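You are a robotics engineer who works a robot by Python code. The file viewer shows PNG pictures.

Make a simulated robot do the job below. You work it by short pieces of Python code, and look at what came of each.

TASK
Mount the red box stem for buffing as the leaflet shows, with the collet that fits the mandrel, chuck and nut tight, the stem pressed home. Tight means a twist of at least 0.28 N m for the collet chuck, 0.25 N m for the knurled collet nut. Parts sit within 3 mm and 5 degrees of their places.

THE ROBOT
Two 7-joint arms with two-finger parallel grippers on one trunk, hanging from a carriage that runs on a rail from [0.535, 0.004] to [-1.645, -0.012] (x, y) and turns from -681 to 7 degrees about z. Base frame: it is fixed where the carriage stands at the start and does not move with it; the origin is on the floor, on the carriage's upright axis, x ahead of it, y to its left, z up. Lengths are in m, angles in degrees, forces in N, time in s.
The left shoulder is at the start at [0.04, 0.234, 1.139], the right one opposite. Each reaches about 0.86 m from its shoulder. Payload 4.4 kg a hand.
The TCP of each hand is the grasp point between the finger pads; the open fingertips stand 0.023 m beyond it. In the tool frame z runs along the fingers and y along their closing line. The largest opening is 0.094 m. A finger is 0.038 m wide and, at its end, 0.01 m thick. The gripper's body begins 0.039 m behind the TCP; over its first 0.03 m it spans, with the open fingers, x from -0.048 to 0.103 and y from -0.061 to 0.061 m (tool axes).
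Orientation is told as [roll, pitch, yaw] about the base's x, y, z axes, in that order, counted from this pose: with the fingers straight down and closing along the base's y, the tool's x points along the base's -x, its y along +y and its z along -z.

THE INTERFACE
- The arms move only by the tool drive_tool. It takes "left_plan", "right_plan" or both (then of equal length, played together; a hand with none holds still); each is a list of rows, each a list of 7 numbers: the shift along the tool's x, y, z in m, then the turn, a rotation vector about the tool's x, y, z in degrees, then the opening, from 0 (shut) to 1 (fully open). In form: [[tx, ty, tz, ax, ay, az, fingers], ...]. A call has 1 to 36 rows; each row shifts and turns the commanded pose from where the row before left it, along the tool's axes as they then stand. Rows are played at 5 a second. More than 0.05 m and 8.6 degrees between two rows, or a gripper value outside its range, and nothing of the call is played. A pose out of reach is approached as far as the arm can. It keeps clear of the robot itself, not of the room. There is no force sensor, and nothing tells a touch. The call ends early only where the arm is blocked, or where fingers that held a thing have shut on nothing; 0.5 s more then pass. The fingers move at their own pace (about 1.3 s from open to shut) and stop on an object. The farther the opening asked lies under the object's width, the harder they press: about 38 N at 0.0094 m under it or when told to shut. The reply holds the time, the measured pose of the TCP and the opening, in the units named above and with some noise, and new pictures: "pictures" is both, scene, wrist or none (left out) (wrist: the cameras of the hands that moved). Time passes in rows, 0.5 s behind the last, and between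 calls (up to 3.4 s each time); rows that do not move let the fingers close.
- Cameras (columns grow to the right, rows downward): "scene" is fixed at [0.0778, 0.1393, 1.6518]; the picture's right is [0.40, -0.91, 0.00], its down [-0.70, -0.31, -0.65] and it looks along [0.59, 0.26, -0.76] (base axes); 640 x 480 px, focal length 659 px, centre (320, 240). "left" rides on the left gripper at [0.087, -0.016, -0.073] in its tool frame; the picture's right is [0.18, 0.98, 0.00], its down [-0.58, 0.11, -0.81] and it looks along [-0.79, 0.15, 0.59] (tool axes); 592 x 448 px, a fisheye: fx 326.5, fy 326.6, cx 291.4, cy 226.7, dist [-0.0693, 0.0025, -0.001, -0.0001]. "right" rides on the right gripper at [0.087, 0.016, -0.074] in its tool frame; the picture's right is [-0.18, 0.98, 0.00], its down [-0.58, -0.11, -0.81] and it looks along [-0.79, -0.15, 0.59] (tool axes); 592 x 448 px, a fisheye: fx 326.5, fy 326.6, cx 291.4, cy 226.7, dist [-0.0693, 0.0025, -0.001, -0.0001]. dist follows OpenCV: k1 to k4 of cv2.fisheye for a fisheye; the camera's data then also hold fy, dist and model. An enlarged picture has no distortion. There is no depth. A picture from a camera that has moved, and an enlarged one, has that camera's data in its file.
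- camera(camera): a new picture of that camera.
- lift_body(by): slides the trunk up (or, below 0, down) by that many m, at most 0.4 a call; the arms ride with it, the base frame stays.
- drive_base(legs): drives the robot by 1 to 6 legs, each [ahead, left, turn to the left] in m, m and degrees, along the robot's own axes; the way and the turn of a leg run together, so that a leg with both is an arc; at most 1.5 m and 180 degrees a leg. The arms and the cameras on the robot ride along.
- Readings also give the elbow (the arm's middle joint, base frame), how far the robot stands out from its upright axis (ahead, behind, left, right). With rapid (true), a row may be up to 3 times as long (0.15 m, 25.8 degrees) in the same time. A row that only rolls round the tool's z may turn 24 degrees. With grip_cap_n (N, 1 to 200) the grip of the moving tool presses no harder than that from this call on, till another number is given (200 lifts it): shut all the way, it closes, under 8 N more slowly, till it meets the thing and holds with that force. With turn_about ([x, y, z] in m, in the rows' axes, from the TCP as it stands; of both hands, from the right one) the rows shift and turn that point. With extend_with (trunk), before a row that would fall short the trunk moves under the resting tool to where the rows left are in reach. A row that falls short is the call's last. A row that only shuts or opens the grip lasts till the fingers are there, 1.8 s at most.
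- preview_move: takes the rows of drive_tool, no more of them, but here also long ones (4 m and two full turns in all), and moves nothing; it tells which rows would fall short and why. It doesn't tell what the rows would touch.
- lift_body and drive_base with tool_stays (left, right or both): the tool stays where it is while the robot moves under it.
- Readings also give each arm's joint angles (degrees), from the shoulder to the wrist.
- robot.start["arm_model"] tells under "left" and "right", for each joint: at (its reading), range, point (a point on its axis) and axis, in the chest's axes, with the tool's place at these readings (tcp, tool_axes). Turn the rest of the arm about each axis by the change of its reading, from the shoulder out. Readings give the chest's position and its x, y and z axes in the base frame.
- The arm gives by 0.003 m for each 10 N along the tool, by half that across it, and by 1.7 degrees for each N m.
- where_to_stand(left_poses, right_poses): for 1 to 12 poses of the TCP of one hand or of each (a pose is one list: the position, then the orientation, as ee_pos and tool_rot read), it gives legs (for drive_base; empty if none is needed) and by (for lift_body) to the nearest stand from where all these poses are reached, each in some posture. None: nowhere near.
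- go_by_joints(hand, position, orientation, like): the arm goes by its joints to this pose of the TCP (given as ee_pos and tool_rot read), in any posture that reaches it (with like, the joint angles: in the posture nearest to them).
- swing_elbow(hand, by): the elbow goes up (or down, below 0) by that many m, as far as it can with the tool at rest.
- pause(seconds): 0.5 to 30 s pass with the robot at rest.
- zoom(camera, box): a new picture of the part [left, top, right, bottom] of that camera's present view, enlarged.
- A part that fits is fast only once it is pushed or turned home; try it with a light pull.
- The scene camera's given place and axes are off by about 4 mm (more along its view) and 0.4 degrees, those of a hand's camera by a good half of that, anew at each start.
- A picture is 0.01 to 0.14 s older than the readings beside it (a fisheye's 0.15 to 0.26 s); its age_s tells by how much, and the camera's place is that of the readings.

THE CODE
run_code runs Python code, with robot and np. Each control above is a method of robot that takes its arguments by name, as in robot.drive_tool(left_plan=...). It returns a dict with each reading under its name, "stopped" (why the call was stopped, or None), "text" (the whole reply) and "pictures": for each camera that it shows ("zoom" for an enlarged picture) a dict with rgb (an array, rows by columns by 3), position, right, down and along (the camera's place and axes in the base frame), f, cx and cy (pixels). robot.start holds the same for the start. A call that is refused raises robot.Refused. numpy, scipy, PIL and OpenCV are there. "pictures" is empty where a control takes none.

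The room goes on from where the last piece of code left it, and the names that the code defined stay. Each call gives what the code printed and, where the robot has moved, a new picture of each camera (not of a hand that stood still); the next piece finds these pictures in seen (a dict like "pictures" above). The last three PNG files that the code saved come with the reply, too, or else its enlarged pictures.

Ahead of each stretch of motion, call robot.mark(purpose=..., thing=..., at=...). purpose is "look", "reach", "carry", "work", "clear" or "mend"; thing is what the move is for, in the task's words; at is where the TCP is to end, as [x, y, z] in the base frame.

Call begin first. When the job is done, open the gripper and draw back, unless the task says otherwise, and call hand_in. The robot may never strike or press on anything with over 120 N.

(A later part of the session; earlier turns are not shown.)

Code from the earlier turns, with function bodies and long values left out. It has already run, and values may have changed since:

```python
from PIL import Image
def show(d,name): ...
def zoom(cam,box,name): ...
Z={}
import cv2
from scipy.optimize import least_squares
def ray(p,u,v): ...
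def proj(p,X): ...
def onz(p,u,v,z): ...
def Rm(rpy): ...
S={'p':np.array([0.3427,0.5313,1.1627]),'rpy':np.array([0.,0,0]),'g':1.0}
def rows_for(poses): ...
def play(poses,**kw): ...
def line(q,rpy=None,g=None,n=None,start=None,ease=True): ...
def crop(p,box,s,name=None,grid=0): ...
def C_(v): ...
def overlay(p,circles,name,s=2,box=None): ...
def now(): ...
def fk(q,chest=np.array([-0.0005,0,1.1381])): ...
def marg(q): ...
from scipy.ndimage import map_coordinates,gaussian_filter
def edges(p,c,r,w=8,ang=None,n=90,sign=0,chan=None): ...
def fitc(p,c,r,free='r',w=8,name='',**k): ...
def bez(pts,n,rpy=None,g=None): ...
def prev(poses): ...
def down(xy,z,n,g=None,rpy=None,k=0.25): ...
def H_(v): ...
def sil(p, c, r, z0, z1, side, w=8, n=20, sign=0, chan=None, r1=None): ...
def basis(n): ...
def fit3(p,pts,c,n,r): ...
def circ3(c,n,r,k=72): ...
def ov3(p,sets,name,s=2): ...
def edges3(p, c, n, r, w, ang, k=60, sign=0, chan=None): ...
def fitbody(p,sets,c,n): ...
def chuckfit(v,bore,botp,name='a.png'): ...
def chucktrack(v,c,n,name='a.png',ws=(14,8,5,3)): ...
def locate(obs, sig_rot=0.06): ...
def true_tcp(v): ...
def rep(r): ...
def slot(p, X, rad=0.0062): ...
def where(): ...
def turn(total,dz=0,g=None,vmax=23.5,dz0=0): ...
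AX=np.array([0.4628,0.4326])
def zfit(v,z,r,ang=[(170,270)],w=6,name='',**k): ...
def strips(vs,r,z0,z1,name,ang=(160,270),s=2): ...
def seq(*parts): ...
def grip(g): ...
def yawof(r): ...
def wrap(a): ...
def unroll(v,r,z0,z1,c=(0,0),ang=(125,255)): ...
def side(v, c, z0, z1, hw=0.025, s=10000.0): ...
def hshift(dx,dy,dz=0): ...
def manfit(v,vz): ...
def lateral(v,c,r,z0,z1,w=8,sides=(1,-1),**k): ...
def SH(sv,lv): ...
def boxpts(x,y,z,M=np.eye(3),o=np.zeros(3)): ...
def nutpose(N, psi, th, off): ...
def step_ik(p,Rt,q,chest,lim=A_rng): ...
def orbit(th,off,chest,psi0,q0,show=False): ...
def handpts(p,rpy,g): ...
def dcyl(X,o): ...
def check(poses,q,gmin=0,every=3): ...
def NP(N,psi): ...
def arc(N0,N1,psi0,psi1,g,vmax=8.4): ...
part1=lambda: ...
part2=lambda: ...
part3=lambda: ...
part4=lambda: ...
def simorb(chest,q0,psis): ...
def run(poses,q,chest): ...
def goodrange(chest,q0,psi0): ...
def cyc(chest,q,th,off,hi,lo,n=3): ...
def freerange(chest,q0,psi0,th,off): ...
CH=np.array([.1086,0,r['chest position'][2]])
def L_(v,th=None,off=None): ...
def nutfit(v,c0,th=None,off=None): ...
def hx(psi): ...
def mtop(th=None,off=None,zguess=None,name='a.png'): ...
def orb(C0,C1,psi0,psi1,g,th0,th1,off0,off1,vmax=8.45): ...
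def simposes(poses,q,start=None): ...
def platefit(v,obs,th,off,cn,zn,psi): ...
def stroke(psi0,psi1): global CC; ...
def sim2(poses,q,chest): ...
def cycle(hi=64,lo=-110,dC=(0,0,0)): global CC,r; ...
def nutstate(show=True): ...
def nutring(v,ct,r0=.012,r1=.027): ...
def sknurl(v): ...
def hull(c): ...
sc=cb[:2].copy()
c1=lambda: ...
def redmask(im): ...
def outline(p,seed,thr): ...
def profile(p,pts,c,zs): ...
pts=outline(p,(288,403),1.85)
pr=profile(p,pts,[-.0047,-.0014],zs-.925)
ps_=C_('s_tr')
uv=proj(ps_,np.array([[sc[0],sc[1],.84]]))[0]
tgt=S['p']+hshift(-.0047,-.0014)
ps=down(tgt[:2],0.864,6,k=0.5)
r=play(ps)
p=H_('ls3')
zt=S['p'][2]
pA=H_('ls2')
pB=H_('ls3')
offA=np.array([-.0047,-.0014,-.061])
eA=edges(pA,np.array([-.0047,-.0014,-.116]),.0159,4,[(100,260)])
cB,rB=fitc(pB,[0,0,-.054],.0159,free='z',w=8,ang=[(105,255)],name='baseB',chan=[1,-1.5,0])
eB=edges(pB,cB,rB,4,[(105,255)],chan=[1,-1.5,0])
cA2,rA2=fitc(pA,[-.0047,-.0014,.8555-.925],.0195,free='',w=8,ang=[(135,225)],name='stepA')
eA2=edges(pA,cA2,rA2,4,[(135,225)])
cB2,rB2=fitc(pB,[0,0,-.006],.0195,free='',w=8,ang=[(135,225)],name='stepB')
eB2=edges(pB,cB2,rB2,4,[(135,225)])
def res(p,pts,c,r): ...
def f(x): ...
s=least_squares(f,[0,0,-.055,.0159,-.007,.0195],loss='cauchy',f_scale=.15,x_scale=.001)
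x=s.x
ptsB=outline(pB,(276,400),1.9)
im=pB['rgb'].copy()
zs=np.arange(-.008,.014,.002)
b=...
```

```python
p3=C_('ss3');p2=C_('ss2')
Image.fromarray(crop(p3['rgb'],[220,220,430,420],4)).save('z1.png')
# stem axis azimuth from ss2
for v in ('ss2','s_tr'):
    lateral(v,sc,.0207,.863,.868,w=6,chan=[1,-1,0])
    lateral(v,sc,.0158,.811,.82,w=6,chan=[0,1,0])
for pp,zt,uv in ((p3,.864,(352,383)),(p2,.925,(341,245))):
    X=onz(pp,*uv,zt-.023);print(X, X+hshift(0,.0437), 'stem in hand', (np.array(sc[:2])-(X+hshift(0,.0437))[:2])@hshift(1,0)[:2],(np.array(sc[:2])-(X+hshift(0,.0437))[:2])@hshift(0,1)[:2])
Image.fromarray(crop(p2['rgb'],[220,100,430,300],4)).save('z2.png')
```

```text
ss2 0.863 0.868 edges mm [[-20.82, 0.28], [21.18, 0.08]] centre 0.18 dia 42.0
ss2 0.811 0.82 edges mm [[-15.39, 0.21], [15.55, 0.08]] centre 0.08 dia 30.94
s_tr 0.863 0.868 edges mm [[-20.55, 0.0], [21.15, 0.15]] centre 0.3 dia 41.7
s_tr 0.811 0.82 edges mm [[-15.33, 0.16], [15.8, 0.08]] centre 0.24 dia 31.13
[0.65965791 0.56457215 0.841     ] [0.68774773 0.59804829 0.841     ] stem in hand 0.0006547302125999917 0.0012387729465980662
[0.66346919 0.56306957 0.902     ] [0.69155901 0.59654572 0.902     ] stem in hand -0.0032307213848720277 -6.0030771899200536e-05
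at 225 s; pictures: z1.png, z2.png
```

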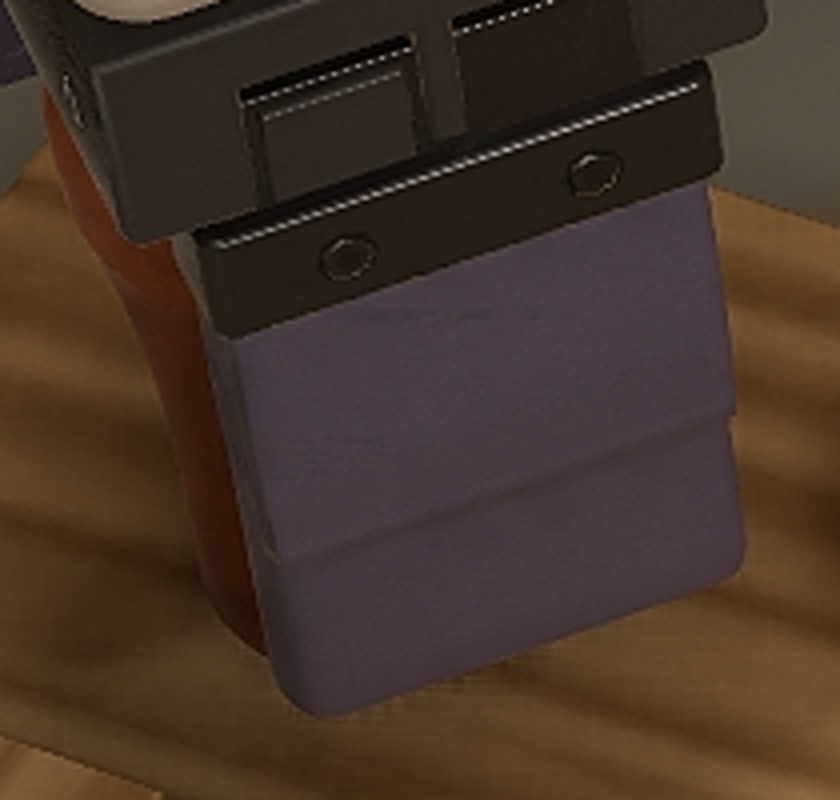

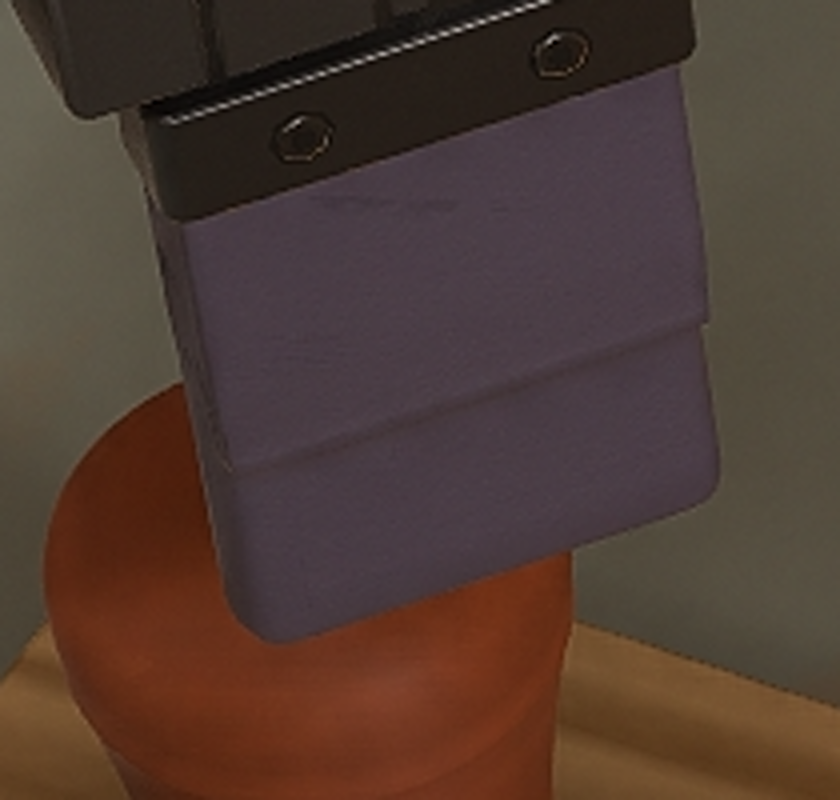

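```python
OFF=np.array([.0025,-.0005])
def carry(yaw,z=1.074):
    a=np.array(AX)-OFF
    return bez([S['p']+[0,0,.17],S['p']+[-.03,-.03,.25],[a[0]+.02,a[1]+.015,z+.04],[a[0],a[1],z]],18,rpy=[0,0,yaw])
for yaw in (-40,-25,-10,-100):
    ps=seq(lambda:grip(0.0),lambda:carry(yaw),lambda:down(S['p'][:2],1.015,4))
    print(yaw,max(np.linalg.norm(x[:3]) for x in rows_for(ps)),robot.preview_move(left_plan=rows_for(ps))['text'][:300])
    check(ps,r['left_joint angles'],gmin=.44,every=6)
pr_=robot.camera(camera='right')['pictures']['right'];show(pr_,'z1.png')
print(proj(pr_,np.array([[AX[0],AX[1],1.0]])))
```

```text
-40 0.03837815166247457 every row is in reach
0 True [0.685 0.601 0.864] [  0.   0. -40.] [-65. 128.  32.  55. 126. -70. -51.] body 31 stem fing 0 stem fore 87 wrist 206 zmin 0.8410
6 True [0.668 0.586 1.001] [  0.   0. -40.] [-48. 128.  31.  60. 123. -83. -47.] body 168 stem fing 106 stem fore 154 wrist 231 zmin 0.9780
12 True [0.521 0.477 1.097] [  0.   0. -40.] [-10. 117.  23. 101. 118. -96. -20.] body 133 mandrel fing 75 mandrel fore 206 wrist 209 zmin 1.0736
18 True [0.46  0.433 1.074] [  0.   0. -40.] [  1. 110.  20. 118. 117. -98.  -7.] body 111 mandrel fing 49 mandrel fore 182 wrist 183 zmin 1.0510
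22 True [0.46  0.433 1.015] [  0.   0. -40.] [ -0. 104.  15. 122. 110. -95.  -5.] body 52 mandrel fing 8 mandrel fore 127 wrist 124 zmin 0.9920
-25 0.03837815166247457 every row is in reach
0 True [0.685 0.601 0.864] [  0.   0. -40.] [-65. 128.  32.  55. 126. -70. -51.] body 31 stem fing 0 stem fore 87 wrist 206 zmin 0.8410
6 True [0.668 0.586 1.001] [  0.   0. -36.] [-48. 128.  30.  60. 124. -83. -44.] body 168 stem fing 106 stem fore 154 wrist 231 zmin 0.9780
12 True [0.521 0.477 1.097] [  0.   0. -29.] [ -9. 118.  22. 101. 119. -94.  -9.] body 133 mandrel fing 74 mandrel fore 207 wrist 209 zmin 1.0736
18 True [0.46  0.433 1.074] [  0.   0. -25.] [  3. 111.  17. 118. 118. -96.   7.] body 111 mandrel fing 49 mandrel fore 184 wrist 183 zmin 1.0510
22 True [0.46  0.433 1.015] [  0.   0. -25.] [  2. 106.  12. 122. 111. -93.   9.] body 52 mandrel fing 9 mandrel fore 128 wrist 124 zmin 0.9920
-10 0.03837815166247456 every row is in reach
0 True [0.685 0.601 0.864] [  0.   0. -40.] [-65. 128.  32.  55. 126. -70. -51.] body 31 stem fing 0 stem fore 87 wrist 206 zmin 0.8410
6 True [0.668 0.586 1.001] [  0.   0. -32.] [-48. 129.  30.  60. 124. -83. -40.] body 168 stem fing 106 stem fore 155 wrist 231 zmin 0.9780
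12 True [0.521 0.477 1.097] [  0.   0. -18.] [ -8. 119.  20. 101. 120. -93.   2.] body 133 mandrel fing 74 mandrel fore 208 wrist 209 zmin 1.0736
18 True [0.46  0.433 1.074] [  0.   0. -10.] [  4. 114.  14. 118. 119. -94.  21.] body 111 mandrel fing 49 mandrel fore 186 wrist 183 zmin 1.0510
22 True [0.46  0.433 1.015] [  0.   0. -10.] [  3. 109.   9. 122. 112. -90.  23.] body 52 mandrel fing 9 mandrel fore 129 wrist 124 zmin 0.9920
-100 0.03837815166247456 every row is in reach
0 True [0.685 0.601 0.864] [  0.   0. -40.] [-65. 128.  32.  55. 126. -70. -51.] body 31 stem fing 0 stem fore 87 wrist 206 zmin 0.8410
6 True [0.668 0.586 1.001] [  0.   0. -55.] [-49. 128.  32.  60. 122. -84. -62.] body 168 stem fing 106 stem fore 153 wrist 231 zmin 0.9780
12 True [0.521 0.477 1.097] [  0.   0. -85.] [-14. 113.  31. 101. 115. -99. -63.] body 133 mandrel fing 74 mandrel fore 200 wrist 208 zmin 1.0736
18 True [0.46  0.433 1.074] [   0.    0. -100.] [  -7.  105.   31.  118.  115. -103.  -65.] body 111 mandrel fing 48 mandrel fore 177 wrist 183 zmin 1.0510
22 True [0.46  0.433 1.015] [   0.    0. -100.] [  -9.   99.   27.  122.  108. -100.  -63.] body 53 mandrel fing 7 mandrel fore 124 wrist 124 zmin 0.9920
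[[670.8643522   10.47429627]]
at 225 s; pictures: scene, z1.png
```

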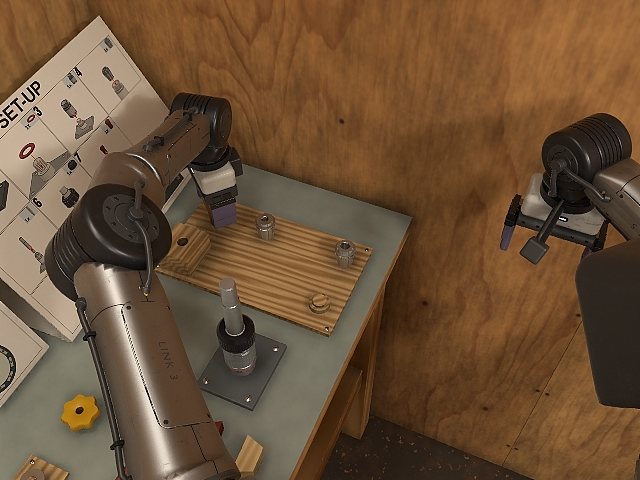

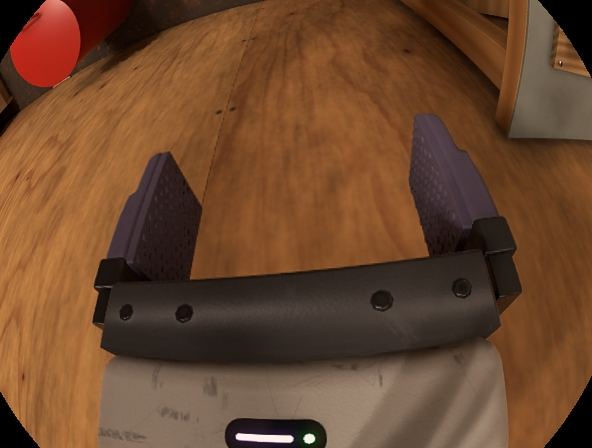

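```python
Z['sref']=zoom('scene',[170,235,280,335],'z2.png')
cam=C_('sref')['position']
def segd(A,B):
    return np.linalg.norm(A[:,None]-B[None],axis=2).min()
for yaw in (-100,-40,-25,-15,0):
    q=np.array(r['left_joint angles'],float)
    for p_,rpy_,g_ in carry(yaw): q,ok=step_ik(p_,Rm(rpy_),q,CH)
    _,_,pts_,axs=fk(q,CH);B,F=handpts(p_,rpy_,.44)
    out=[]
    for lat in (-.016,0,.016):
        L=np.linspace(np.array([AX[0]-.6*lat,AX[1]+.8*lat,1.02]),cam,400)
        out.append([round(1000*x) for x in (segd(L,np.linspace(pts_[3],pts_[5],30))-.04,segd(L,np.linspace(pts_[5]-.03*axs[5],pts_[5]+.03*axs[5],5))-.04,segd(L,B),segd(L,F))])
    print(yaw,out)
robot.mark(purpose='reach',thing='red box stem',at=[.688,.599,.864])
r=play(grip(0.0))
Z['ls4']=zoom('left',[190,50,410,270],'z1.png')
```

```text
-100 [[83, 68, 21, 19], [77, 68, 23, 5], [71, 69, 16, 1]]
-40 [[84, 68, 19, 4], [78, 68, 17, 2], [73, 70, 14, 2]]
-25 [[84, 68, 18, 6], [78, 68, 12, 1], [73, 70, 16, 6]]
-15 [[84, 68, 15, 6], [78, 69, 14, 2], [73, 70, 24, 11]]
0 [[84, 69, 17, 1], [79, 69, 24, 3], [73, 71, 20, 18]]
t 226.9 pos [0.6887, 0.5995, 0.8634] rot [-0.3, -0.2, -40.2] w 0.0397 | d mm [ 4.2 -1.  -0.6] dyaw -0.2 chest [0.0, 0.0] 0.0011 J [-66.3, 128.9, 33.1, 54.0, 126.4, -70.6, -51.3] stop None
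at 227 s; pictures: scene, left, z2.png, z1.png
```

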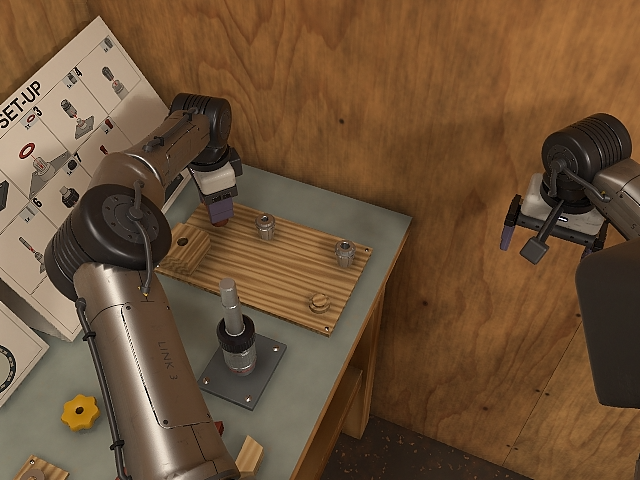

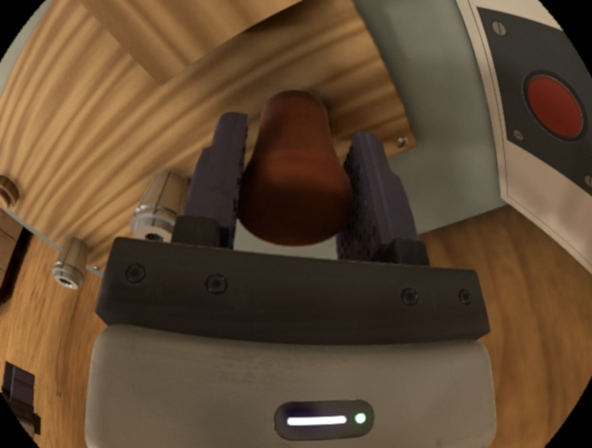

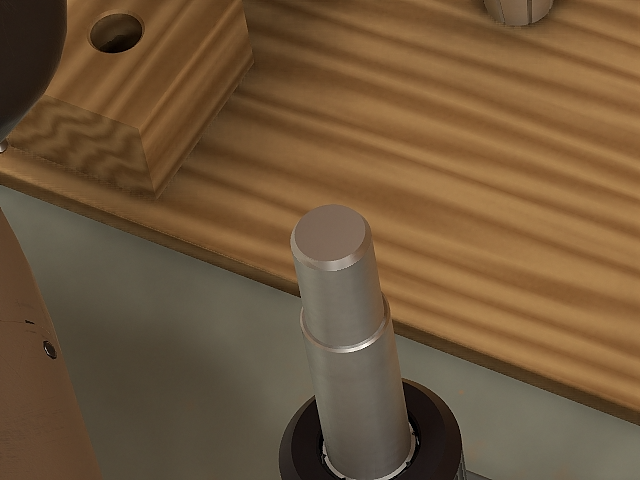

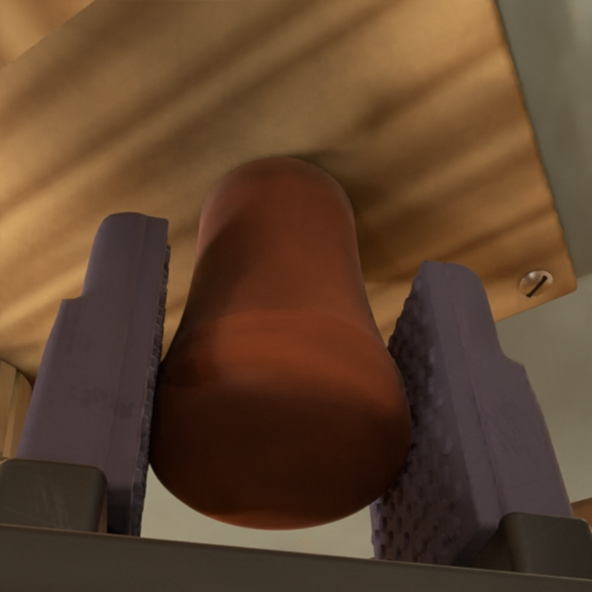

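```python
def carry(yaw,z=1.08):
    a=np.array(AX)-OFF
    return bez([S['p']+[0,0,.12],S['p']+[0,0,.2],S['p']+[-.06,-.05,.25],[a[0]+.02,a[1]+.015,z+.035],[a[0],a[1],z]],20,rpy=[0,0,yaw])
ps=carry(-15)
for p_ in ps: print(p_[0].round(4),p_[1].round(1))
prev(ps)
robot.mark(purpose='carry',thing='red box stem',at=[AX[0],AX[1],1.06])
r=play(ps)
Z['ls5']=zoom('left',[190,50,410,270],'z1.png')
Z['ls5z']=zoom('left',[230,20,360,150],'z2.png')
Z['ss5']=zoom('scene',[170,235,280,335],'z3.png')
now()
```

```text
[0.6845 0.6005 0.8677] [  0.    0.  -39.8]
[0.6845 0.6005 0.8784] [  0.    0.  -39.4]
[0.6844 0.6004 0.8955] [  0.    0.  -38.6]
[0.684  0.6001 0.9177] [  0.    0.  -37.6]
[0.6828 0.5991 0.9435] [  0.    0.  -36.3]
[0.6797 0.5966 0.9713] [  0.    0.  -34.8]
[0.6736 0.5918 0.9993] [  0.    0.  -33.2]
[0.6633 0.5838 1.0259] [  0.    0.  -31.4]
[0.6478 0.5718 1.0496] [  0.    0.  -29.5]
[0.6269 0.5559 1.0693] [  0.    0.  -27.5]
[0.6013 0.5366 1.0843] [  0.    0.  -25.5]
[0.5728 0.5154 1.0941] [  0.    0.  -23.6]
[0.5439 0.4941 1.0991] [  0.    0.  -21.8]
[0.5175 0.4747 1.0999] [  0.    0.  -20.2]
[0.4956 0.4588 1.0976] [  0.    0.  -18.7]
[0.4795 0.4471 1.0933] [  0.    0.  -17.4]
[0.4691 0.4396 1.0884] [  0.    0.  -16.4]
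[0.4635 0.4354 1.0841] [  0.    0.  -15.6]
[0.461  0.4336 1.0811] [  0.    0.  -15.2]
[0.4603 0.4331 1.08  ] [  0.   0. -15.]
t 231.2 pos [0.4633, 0.4328, 1.0828] rot [-0.4, -0.1, -15.0] w 0.0397 | d mm [ 3.  -0.3  2.8] dyaw 0.0 chest [0.0001, 0.0] 0.0012 J [2.4, 113.5, 16.3, 116.2, 119.8, -95.0, 15.4] stop None
tcp from cam [0.4618 0.4331 1.0823] [ -0.45  -0.14 -15.08] d mm [ 1.5 -0.   2.3]
at 231 s; pictures: scene, left, z1.png, z2.png, z3.png
```

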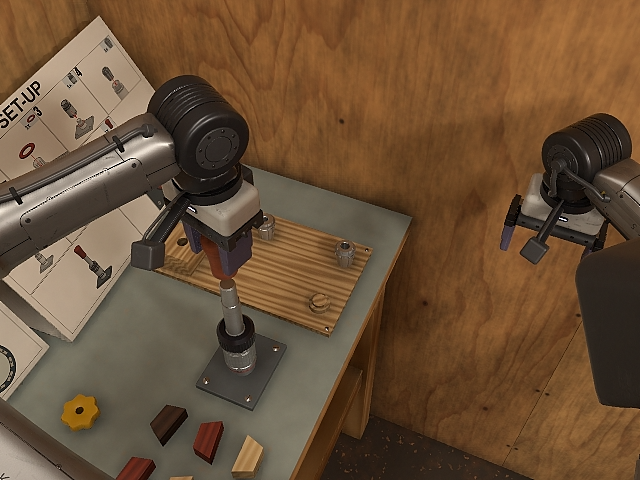

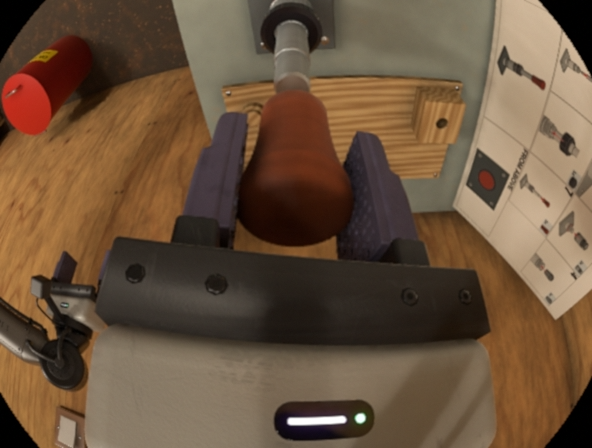

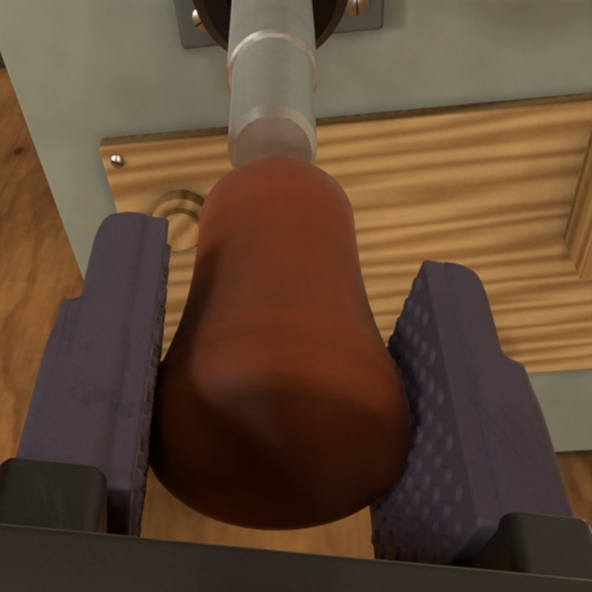

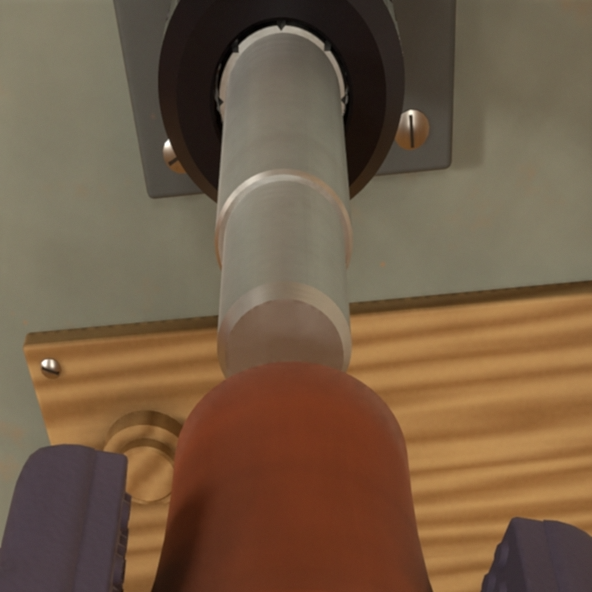

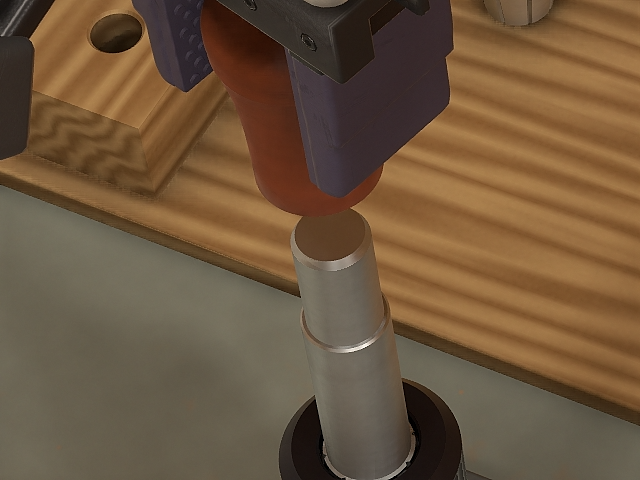

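```python
for v in ('ss5','ls5z','ls5'):
    p=C_(v);d=np.array(AX)-p['position'][:2];print(v,'az',np.degrees(np.arctan2(d[1],d[0])).round(1),np.linalg.norm(d))
    lateral(v,AX,.010,.985,1.000,w=8)
    lateral(v,AX,.010,.972,.985,w=4)
    if v!='ls5': lateral(v,AX,.0115,.93,.96,w=6)
    lateral(v,AX,.0156,1.028,1.034,w=12,chan=[1,-1.6,0])
    lateral(v,AX,.0156,1.028,1.034,w=12)
lateral('ss5',AX,.021,1.082,1.086,w=8,sides=(1,),chan=[1,-1,0])
lateral('ls5',AX,.021,1.082,1.086,w=12,chan=[1,-1,0])
for v in ('ss5','ls5z'):
    p=C_(v);pts_=np.vstack([sil(p,AX,.0156,1.028,1.034,s_,w=12,chan=[1,-1.6,0]) for s_ in (1,-1)]+[sil(p,AX,.01,.985,1.0,s_,w=8) for s_ in (1,-1)])
    b=[220,120,420,320] if v[0]=='s' else [150,220,440,510];s_=4 if v[0]=='s' else 3
    c=crop(p['rgb'],b,s_).copy()
    for u,w_ in (pts_-b[:2]+.5)*s_-.5: cv2.circle(c,(int(round(u)),int(round(w_))),1,(0,255,255),-1)
    Image.fromarray(c).save(v+'.png')
```

```text
ss5 az 37.4 0.4803457995913727
ss5 0.985 1.0 edges mm [[-9.81, 0.06], [10.44, 0.03]] centre 0.31 dia 20.25
ss5 0.972 0.985 edges mm [[-9.87, 0.06], [10.44, 0.06]] centre 0.28 dia 20.31
ss5 0.93 0.96 edges mm [[-11.44, 0.0], [10.98, 0.52]] centre -0.23 dia 22.42
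ss5 1.028 1.034 edges mm [[-17.42, 0.88], [15.66, 0.0]] centre -0.88 dia 33.08
ss5 1.028 1.034 edges mm [[-17.51, 0.82], [15.66, 0.0]] centre -0.92 dia 33.17
ls5z az -4.4 0.08909274448851505
ls5z 0.985 1.0 edges mm [[-11.0, 0.12], [9.35, 0.04]] centre -0.83 dia 20.35
ls5z 0.972 0.985 edges mm [[-10.44, 0.12], [9.53, 0.05]] centre -0.46 dia 19.97
ls5z 0.93 0.96 edges mm [[-11.91, 0.56], [10.62, 0.04]] centre -0.64 dia 22.53
ls5z 1.028 1.034 edges mm [[-15.78, 0.0], [16.05, 0.0]] centre 0.13 dia 31.83
ls5z 1.028 1.034 edges mm [[-15.85, 0.05], [16.05, 0.01]] centre 0.1 dia 31.9
ls5 az -4.4 0.08909274448851505
ls5 0.985 1.0 edges mm [[-11.49, 0.05], [9.33, 0.04]] centre -1.08 dia 20.82
ls5 0.972 0.985 edges mm [[-10.81, 0.02], [9.35, 0.05]] centre -0.73 dia 20.15
ls5 1.028 1.034 edges mm [[-15.83, 0.05], [16.03, 0.01]] centre 0.1 dia 31.86
ls5 1.028 1.034 edges mm [[-15.93, 0.1], [16.03, 0.0]] centre 0.05 dia 31.97
ss5 1.082 1.086 edges mm [[-20.6, 1.26]] centre -20.6 dia 0.0
ls5 1.082 1.086 edges mm [[-19.94, 0.02], [21.63, 0.04]] centre 0.84 dia 41.57
at 231 s; pictures: ss5.png, ls5z.png
```

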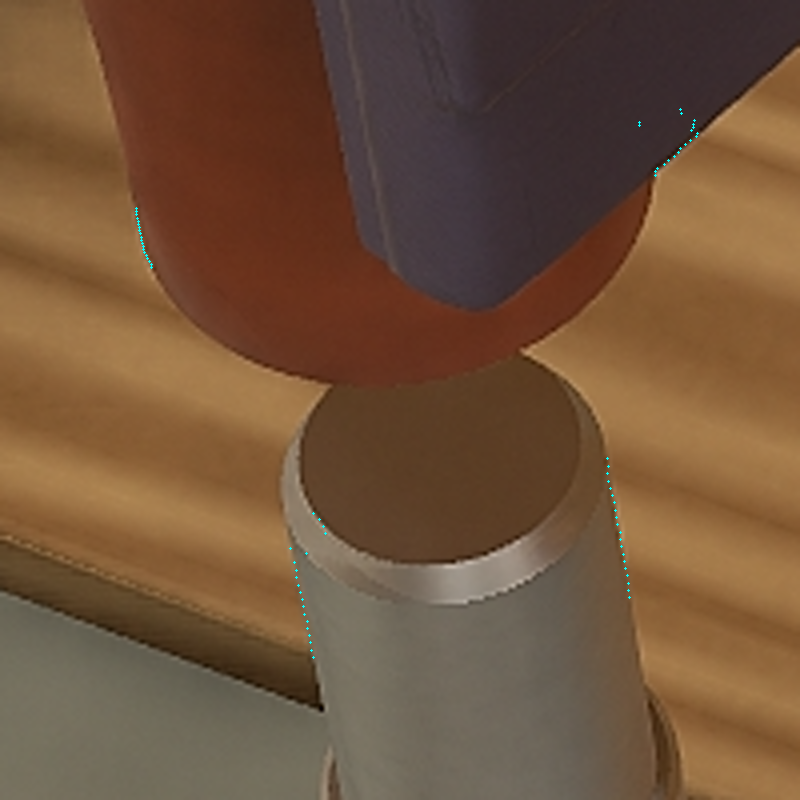

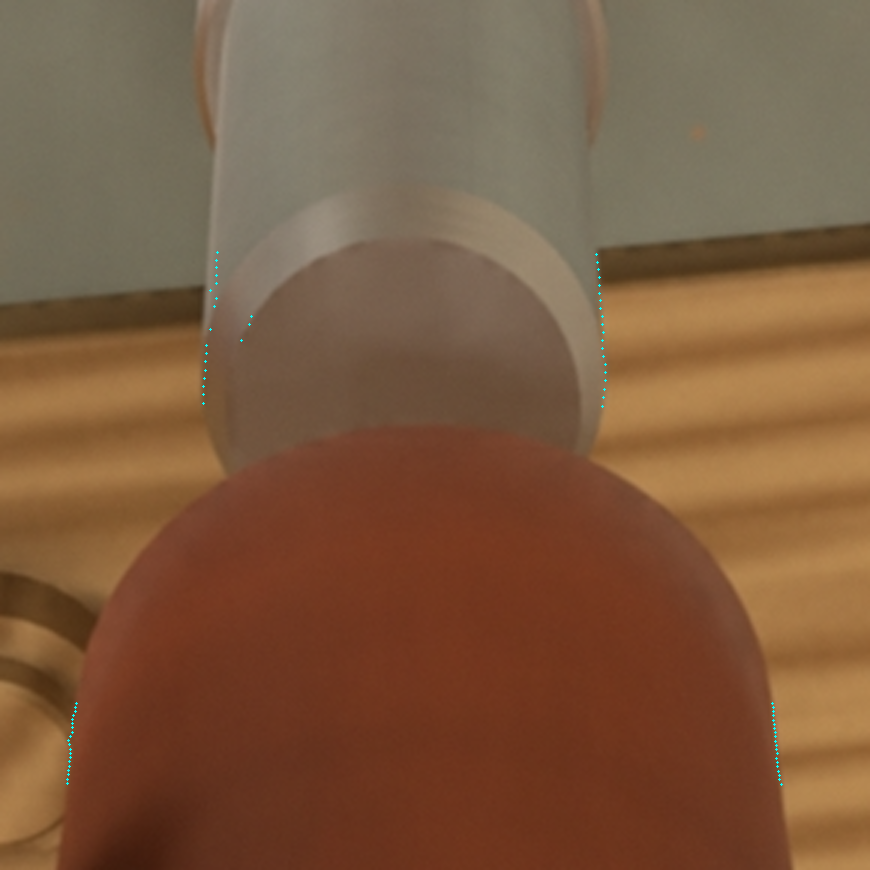

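```python
pS=C_('ss5');pH=C_('ls5z')
def joint(c,r,angS,angH,kS={},kH={},name='',freer=True,pS=pS,pH=pH,w=8):
    cS,rS=fitc(pS,c,r,free='',w=w,ang=angS,name=name+' S',**kS);eS=edges(pS,cS,rS,3,angS,n=160,**kS)
    cH,rH=fitc(pH,c,r,free='',w=2*w,ang=angH,name=name+' H',**kH);eH=edges(pH,cH,rH,4,angH,n=160,**kH)
    s=least_squares(lambda x:np.r_[res(pS,eS,x[:3],x[3] if freer else r),res(pH,eH,x[:3],x[3] if freer else r)],np.r_[c,r],loss='cauchy',f_scale=.1,x_scale=.001)
    print(name,'offset mm',((s.x[:2]-AX)*1000).round(2),'z',s.x[2].round(4),'r',(s.x[3]*1000).round(2),np.median(np.abs(s.fun)).round(3));return s.x
xm=joint(np.r_[AX,1.0035],.0088,[(90,340)],[(90,265)],name='mandrel')
xs=joint(np.r_[AX,1.028],.0155,[(135,300)],[(110,240)],dict(chan=[1,-1.6,0]),dict(chan=[1,-1.6,0]),name='stem')
overlay(pS,[(xm[:3],xm[3]),(xs[:3],xs[3])],'z1.png',s=4,box=[220,120,420,320])
overlay(pH,[(xm[:3],xm[3]),(xs[:3],xs[3])],'z2.png',s=3,box=[150,220,440,510])
for v in ('ss2','s_tr'):
    fitc(C_(v),np.r_[sc[:2],.809],.0155,free='r',ang=[(135,300)],chan=[1,-1.6,0],name=v)
print(sc)
```

```text
mandrel S c [0.4628 0.433  1.0035] r mm 8.8 med 0.002 n 62
mandrel H c [0.4603 0.4319 1.0035] r mm 8.8 med 0.034 n 43
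mandrel offset mm [-1.03 -0.39] z 1.0052 r 8.81 0.082
stem S c [0.4648 0.4342 1.028 ] r mm 15.5 med 0.08 n 41
stem H c [0.4624 0.4328 1.028 ] r mm 15.5 med 0.057 n 32
stem offset mm [-1.88  0.3 ] z 1.031 r 15.57 0.347
ss2 c [0.6888 0.5985 0.809 ] r mm 15.71 med 0.018 n 41
s_tr c [0.6889 0.5986 0.809 ] r mm 15.53 med 0.004 n 41
[0.68904555 0.5985764 ]
at 231 s; pictures: z1.png, z2.png
```

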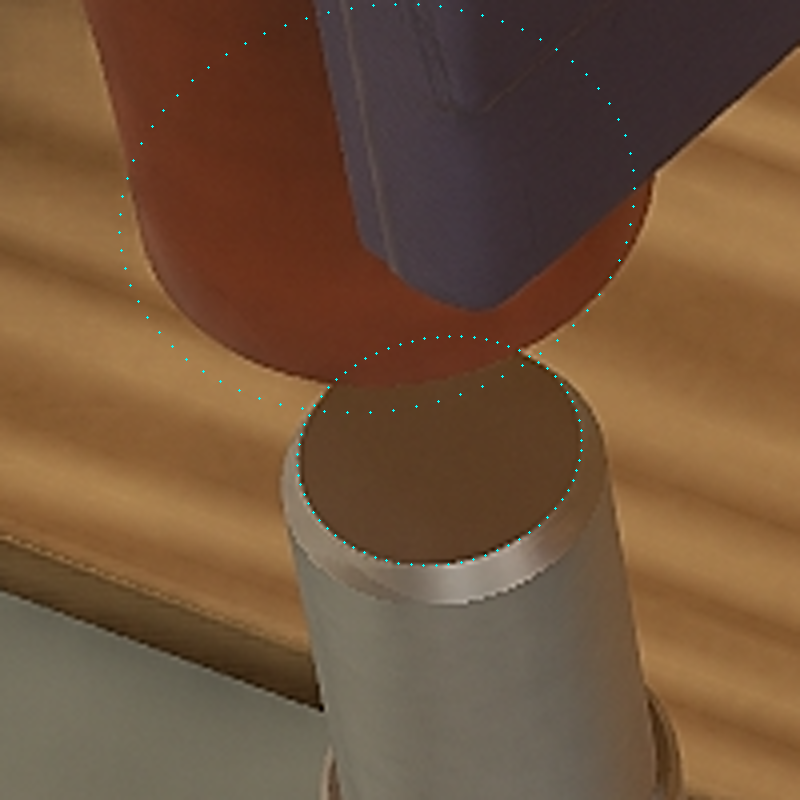

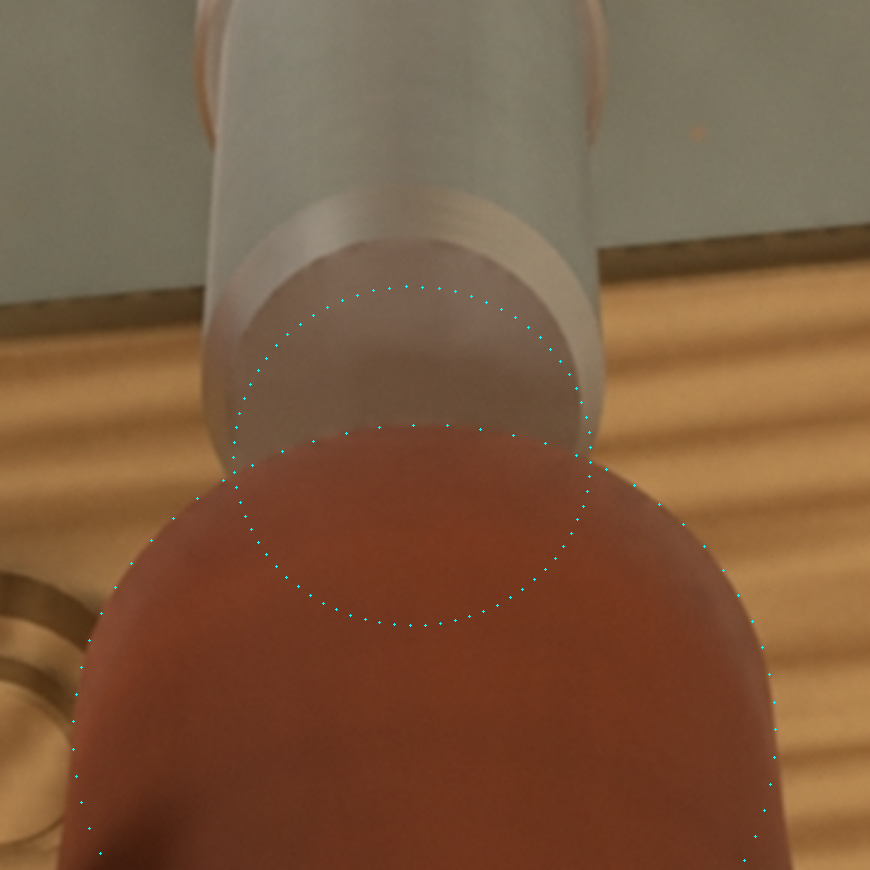

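```python
xy=(S['p']+np.array([-.0016,-.0009,0])+hshift(0,-.00034))[:2]
ps=down(xy,1.049,8,rpy=[.35,0,-15],k=.35)
prev(ps)
robot.mark(purpose='carry',thing='red box stem',at=[AX[0],AX[1],1.052])
r=play(ps)
Z['ls6']=zoom('left',[190,50,410,270],'z1.png')
Z['ls6z']=zoom('left',[230,20,360,150],'z2.png')
Z['ss6']=zoom('scene',[170,235,280,335],'z3.png')
now()
```

```text
t 233.0 pos [0.4618, 0.4323, 1.0519] rot [-0.1, 0.2, -14.9] w 0.0397 | d mm [3.2 0.4 2.9] dyaw 0.1 chest [0.0, 0.0] 0.0011 J [2.0, 111.1, 13.8, 119.2, 116.3, -92.9, 17.0] stop None
tcp from cam [0.4619 0.4321 1.0509] [ -0.05   0.24 -14.99] d mm [3.2 0.3 1.9]
at 233 s; pictures: scene, left, z1.png, z2.png, z3.png
```

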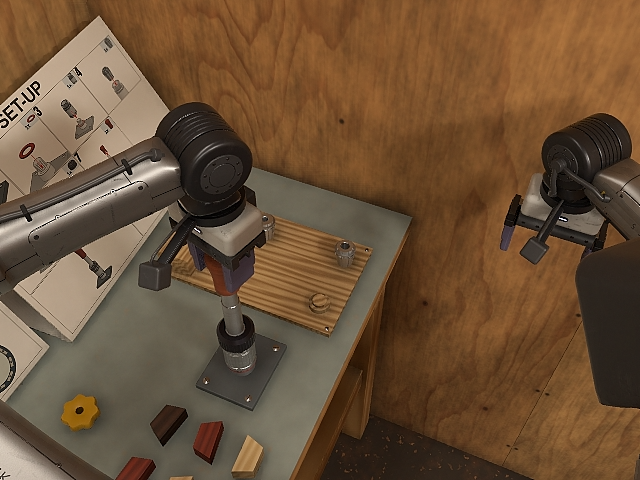

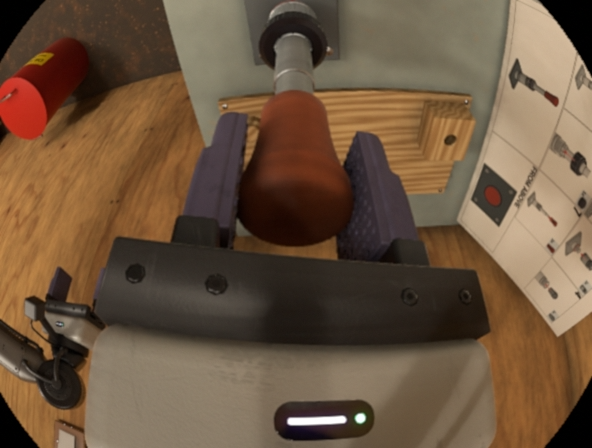

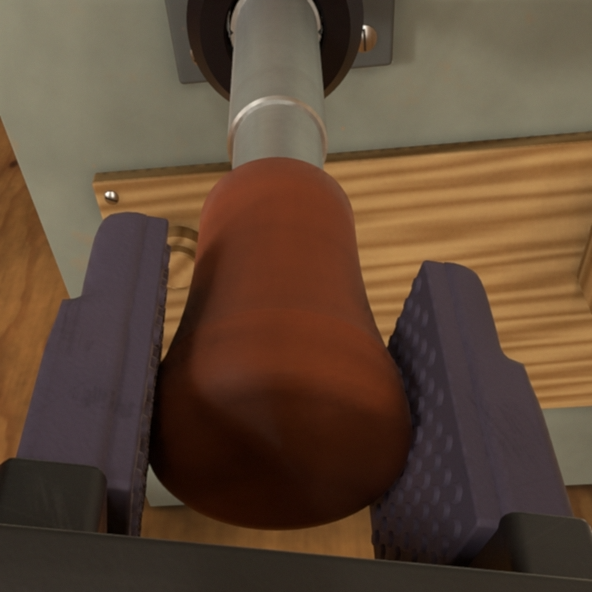

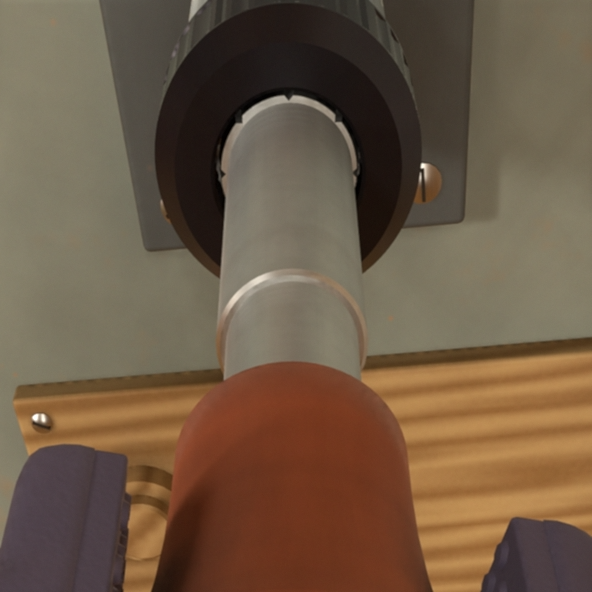

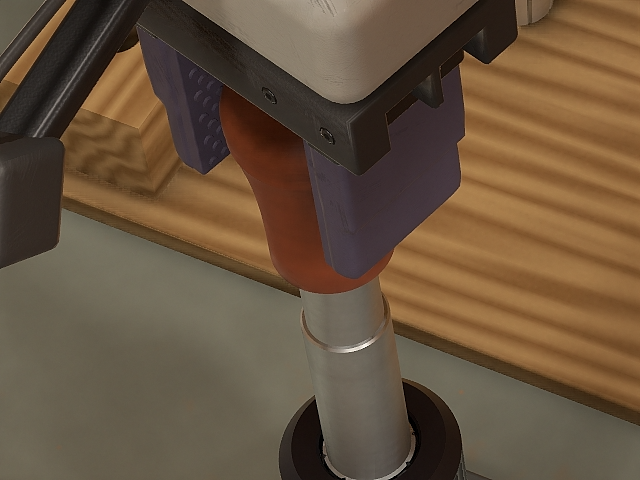

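```python
def footz(v,z0):
    return zfit(v,z0,.0155,ang=[(150,240)],w=10,chan=[1,-1.6,0],name='foot')-.001
zf=footz('ss6',.9976);print('foot',zf)
fitc(C_('ss6'),np.r_[AX,zf+.001],.0155,free='',ang=[(135,300)],chan=[1,-1.6,0],name='stem')
zfit('sref',.968,.0101,w=3,name='tenon root');zfit('sref',.967,.0115,w=3,name='shoulder')
ps=line(np.r_[S['p'][:2],1.0145],n=12)
robot.mark(purpose='work',thing='red box stem',at=[AX[0],AX[1],1.023])
r=play(ps)
Z['ls7']=zoom('left',[190,50,410,270],'z1.png')
Z['ls7z']=zoom('left',[230,20,360,150],'z2.png')
Z['ss7']=zoom('scene',[170,250,280,350],'z3.png')
now()
```

```text
foot ss6 z 0.99913 med 0.068 30
foot 0.9981287188312479
stem c [0.4627 0.4327 0.9991] r mm 15.5 med 0.068 n 41
tenon root sref z 0.96689 med 0.081 33
shoulder sref z 0.96741 med 0.092 33
t 235.5 pos [0.4627, 0.4331, 1.0215] rot [-0.2, 0.1, -14.9] w 0.0397 | d mm [4.1 1.2 7. ] dyaw 0.1 chest [-0.0003, -0.0005] 0.0012 J [1.6, 108.5, 11.3, 121.7, 112.7, -90.8, 18.3] stop None
tcp from cam [0.4608 0.4342 1.0211] [ -0.2    0.1  -15.05] d mm [2.2 2.3 6.6]
at 236 s; pictures: scene, left, z1.png, z2.png, z3.png
```

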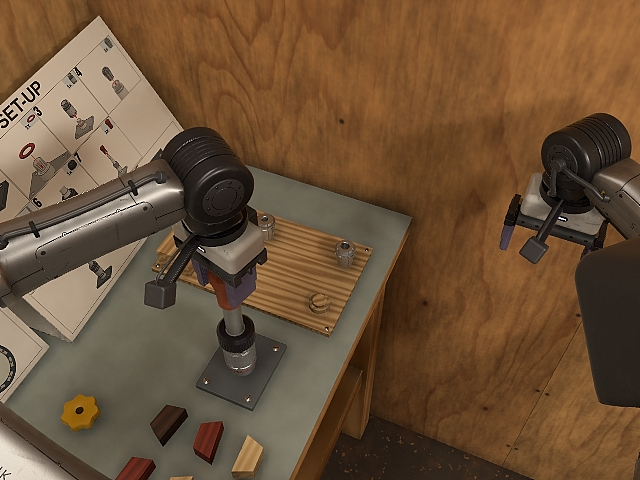

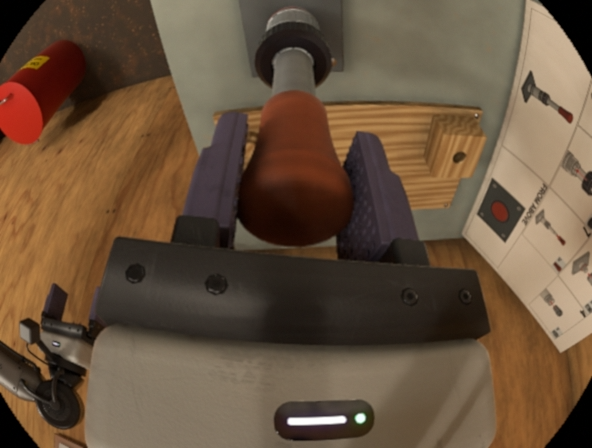

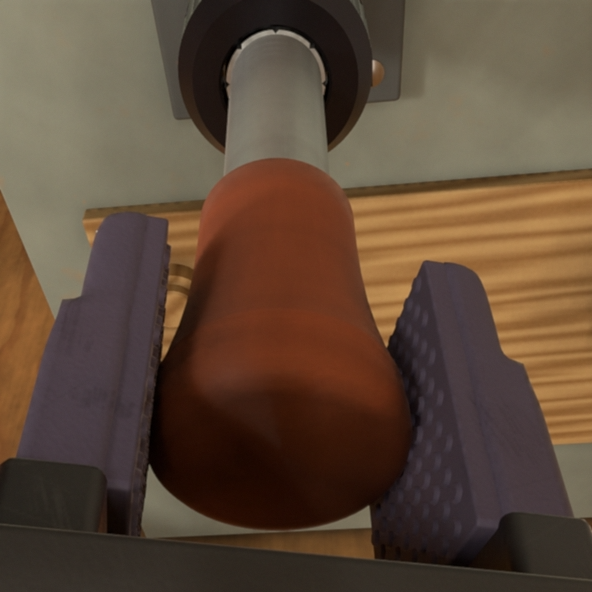

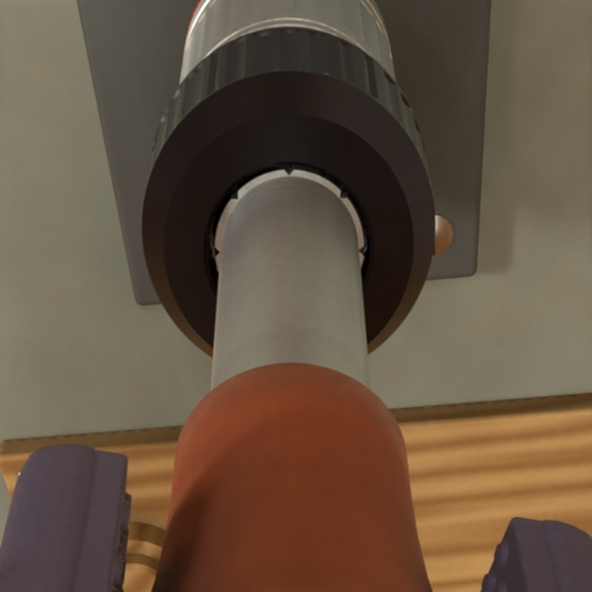

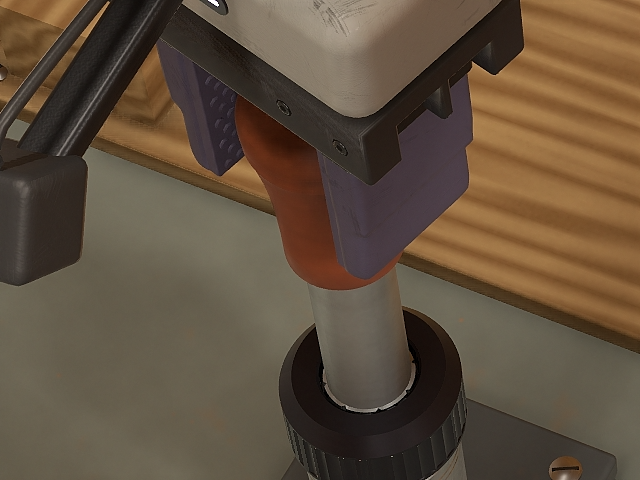

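```python
z7=footz('ss7',.969);print('foot',z7)
ps=line(np.r_[S['p'][:2],1.007],n=4)
robot.mark(purpose='work',thing='red box stem',at=[AX[0],AX[1],1.02])
r=play(ps)
Z['ls8']=zoom('left',[190,50,410,270],'z1.png')
Z['ls8z']=zoom('left',[230,20,360,150],'z2.png')
Z['ss8']=zoom('scene',[170,250,280,350],'z3.png')
now()
z8=footz('ss8',z7+.001);print('foot',z8)
```

```text
foot ss7 z 0.96882 med 0.084 30
foot 0.9678208330585418
t 236.6 pos [0.4622, 0.435, 1.0195] rot [0.4, -0.2, -15.0] w 0.0399 | d mm [ 3.6  3.1 12.5] dyaw 0.0 chest [-0.0008, -0.0011] 0.0011 J [1.7, 108.4, 11.1, 121.9, 112.0, -90.6, 18.5] stop None
tcp from cam [0.462  0.4335 1.0215] [  0.27  -0.34 -15.08] d mm [ 3.4  1.6 14.5]
foot ss8 z 0.96976 med 0.081 30
foot 0.9687574244986108
at 237 s; pictures: scene, z1.png, z2.png, z3.png
```

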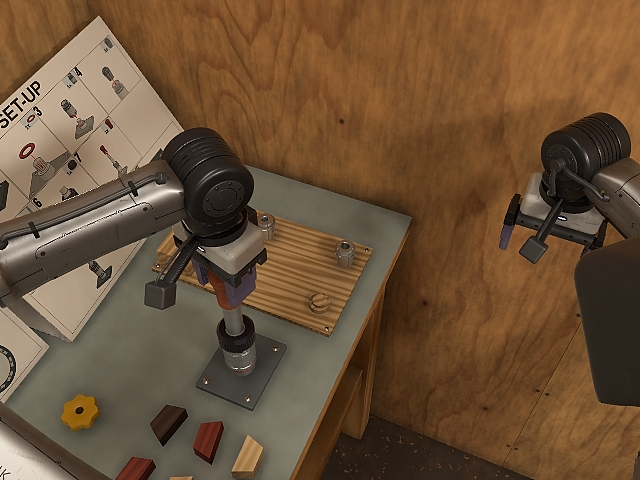

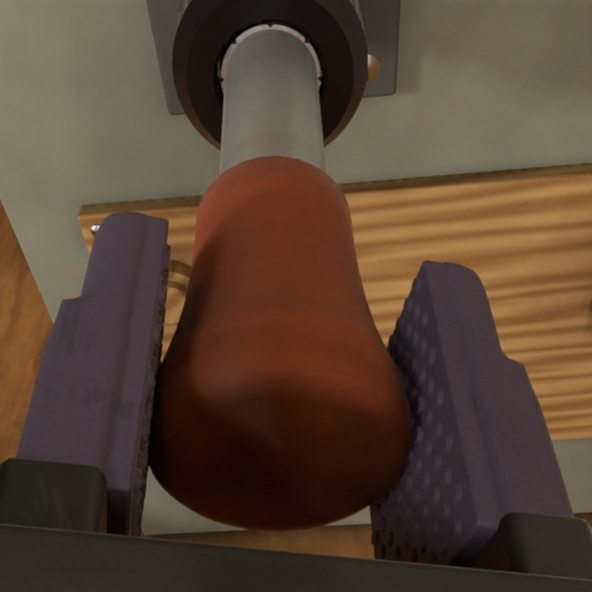

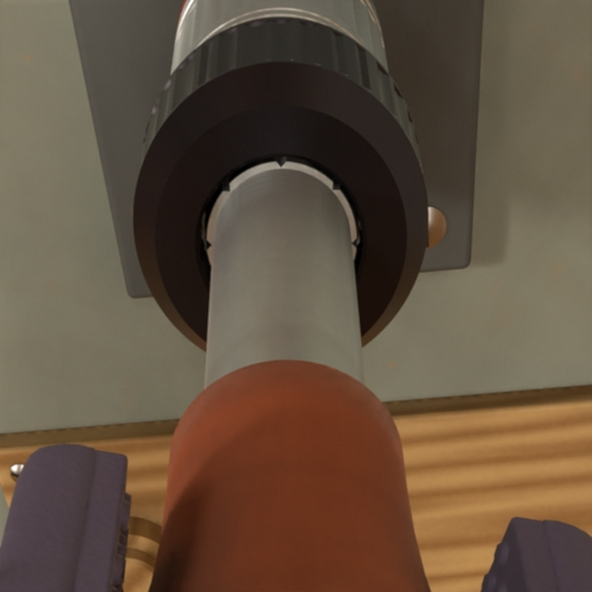

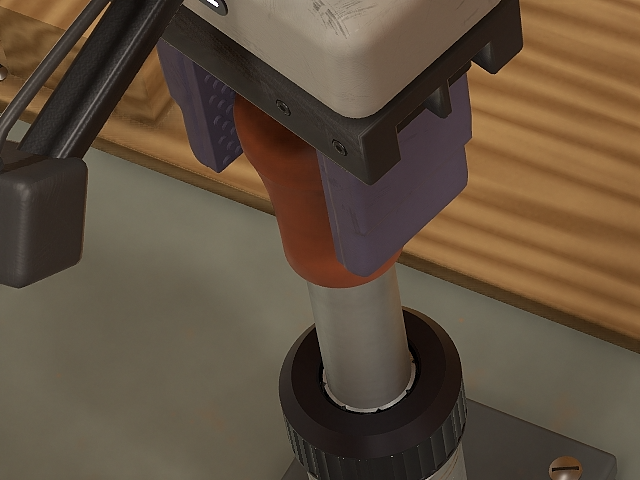

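```python
ps=line(np.r_[S['p'][:2],1.0215],n=5)
robot.mark(purpose='work',thing='red box stem',at=[AX[0],AX[1],1.024])
r=play(ps)
Z['ls9']=zoom('left',[190,50,410,270],'z1.png')
Z['ls9z']=zoom('left',[230,20,360,150],'z2.png')
Z['ss9']=zoom('scene',[170,250,280,350],'z3.png')
now()
z9=footz('ss9',z8+.001);print('foot',z9)
for v in ('ss7','ss8','ss9'): fitc(C_(v),np.r_[AX,.969],.0155,free='',ang=[(135,300)],chan=[1,-1.6,0],name=v)
```

```text
t 238.1 pos [0.4625, 0.4328, 1.0219] rot [0.5, 0.4, -15.0] w 0.04 | d mm [3.9 0.9 0.4] dyaw 0.0 chest [0.0001, -0.0001] 0.0012 J [1.3, 109.1, 11.3, 121.7, 112.5, -90.8, 18.3] stop None
tcp from cam [0.4611 0.4321 1.0226] [  0.49   0.32 -15.09] d mm [2.5 0.2 1.1]
foot ss9 z 0.96973 med 0.075 30
foot 0.9687322120157689
ss7 c [0.4626 0.4327 0.969 ] r mm 15.5 med 0.057 n 41
ss8 c [0.4631 0.4331 0.969 ] r mm 15.5 med 0.083 n 41
ss9 c [0.4631 0.433  0.969 ] r mm 15.5 med 0.079 n 41
at 238 s; pictures: scene, z1.png, z2.png, z3.png
```

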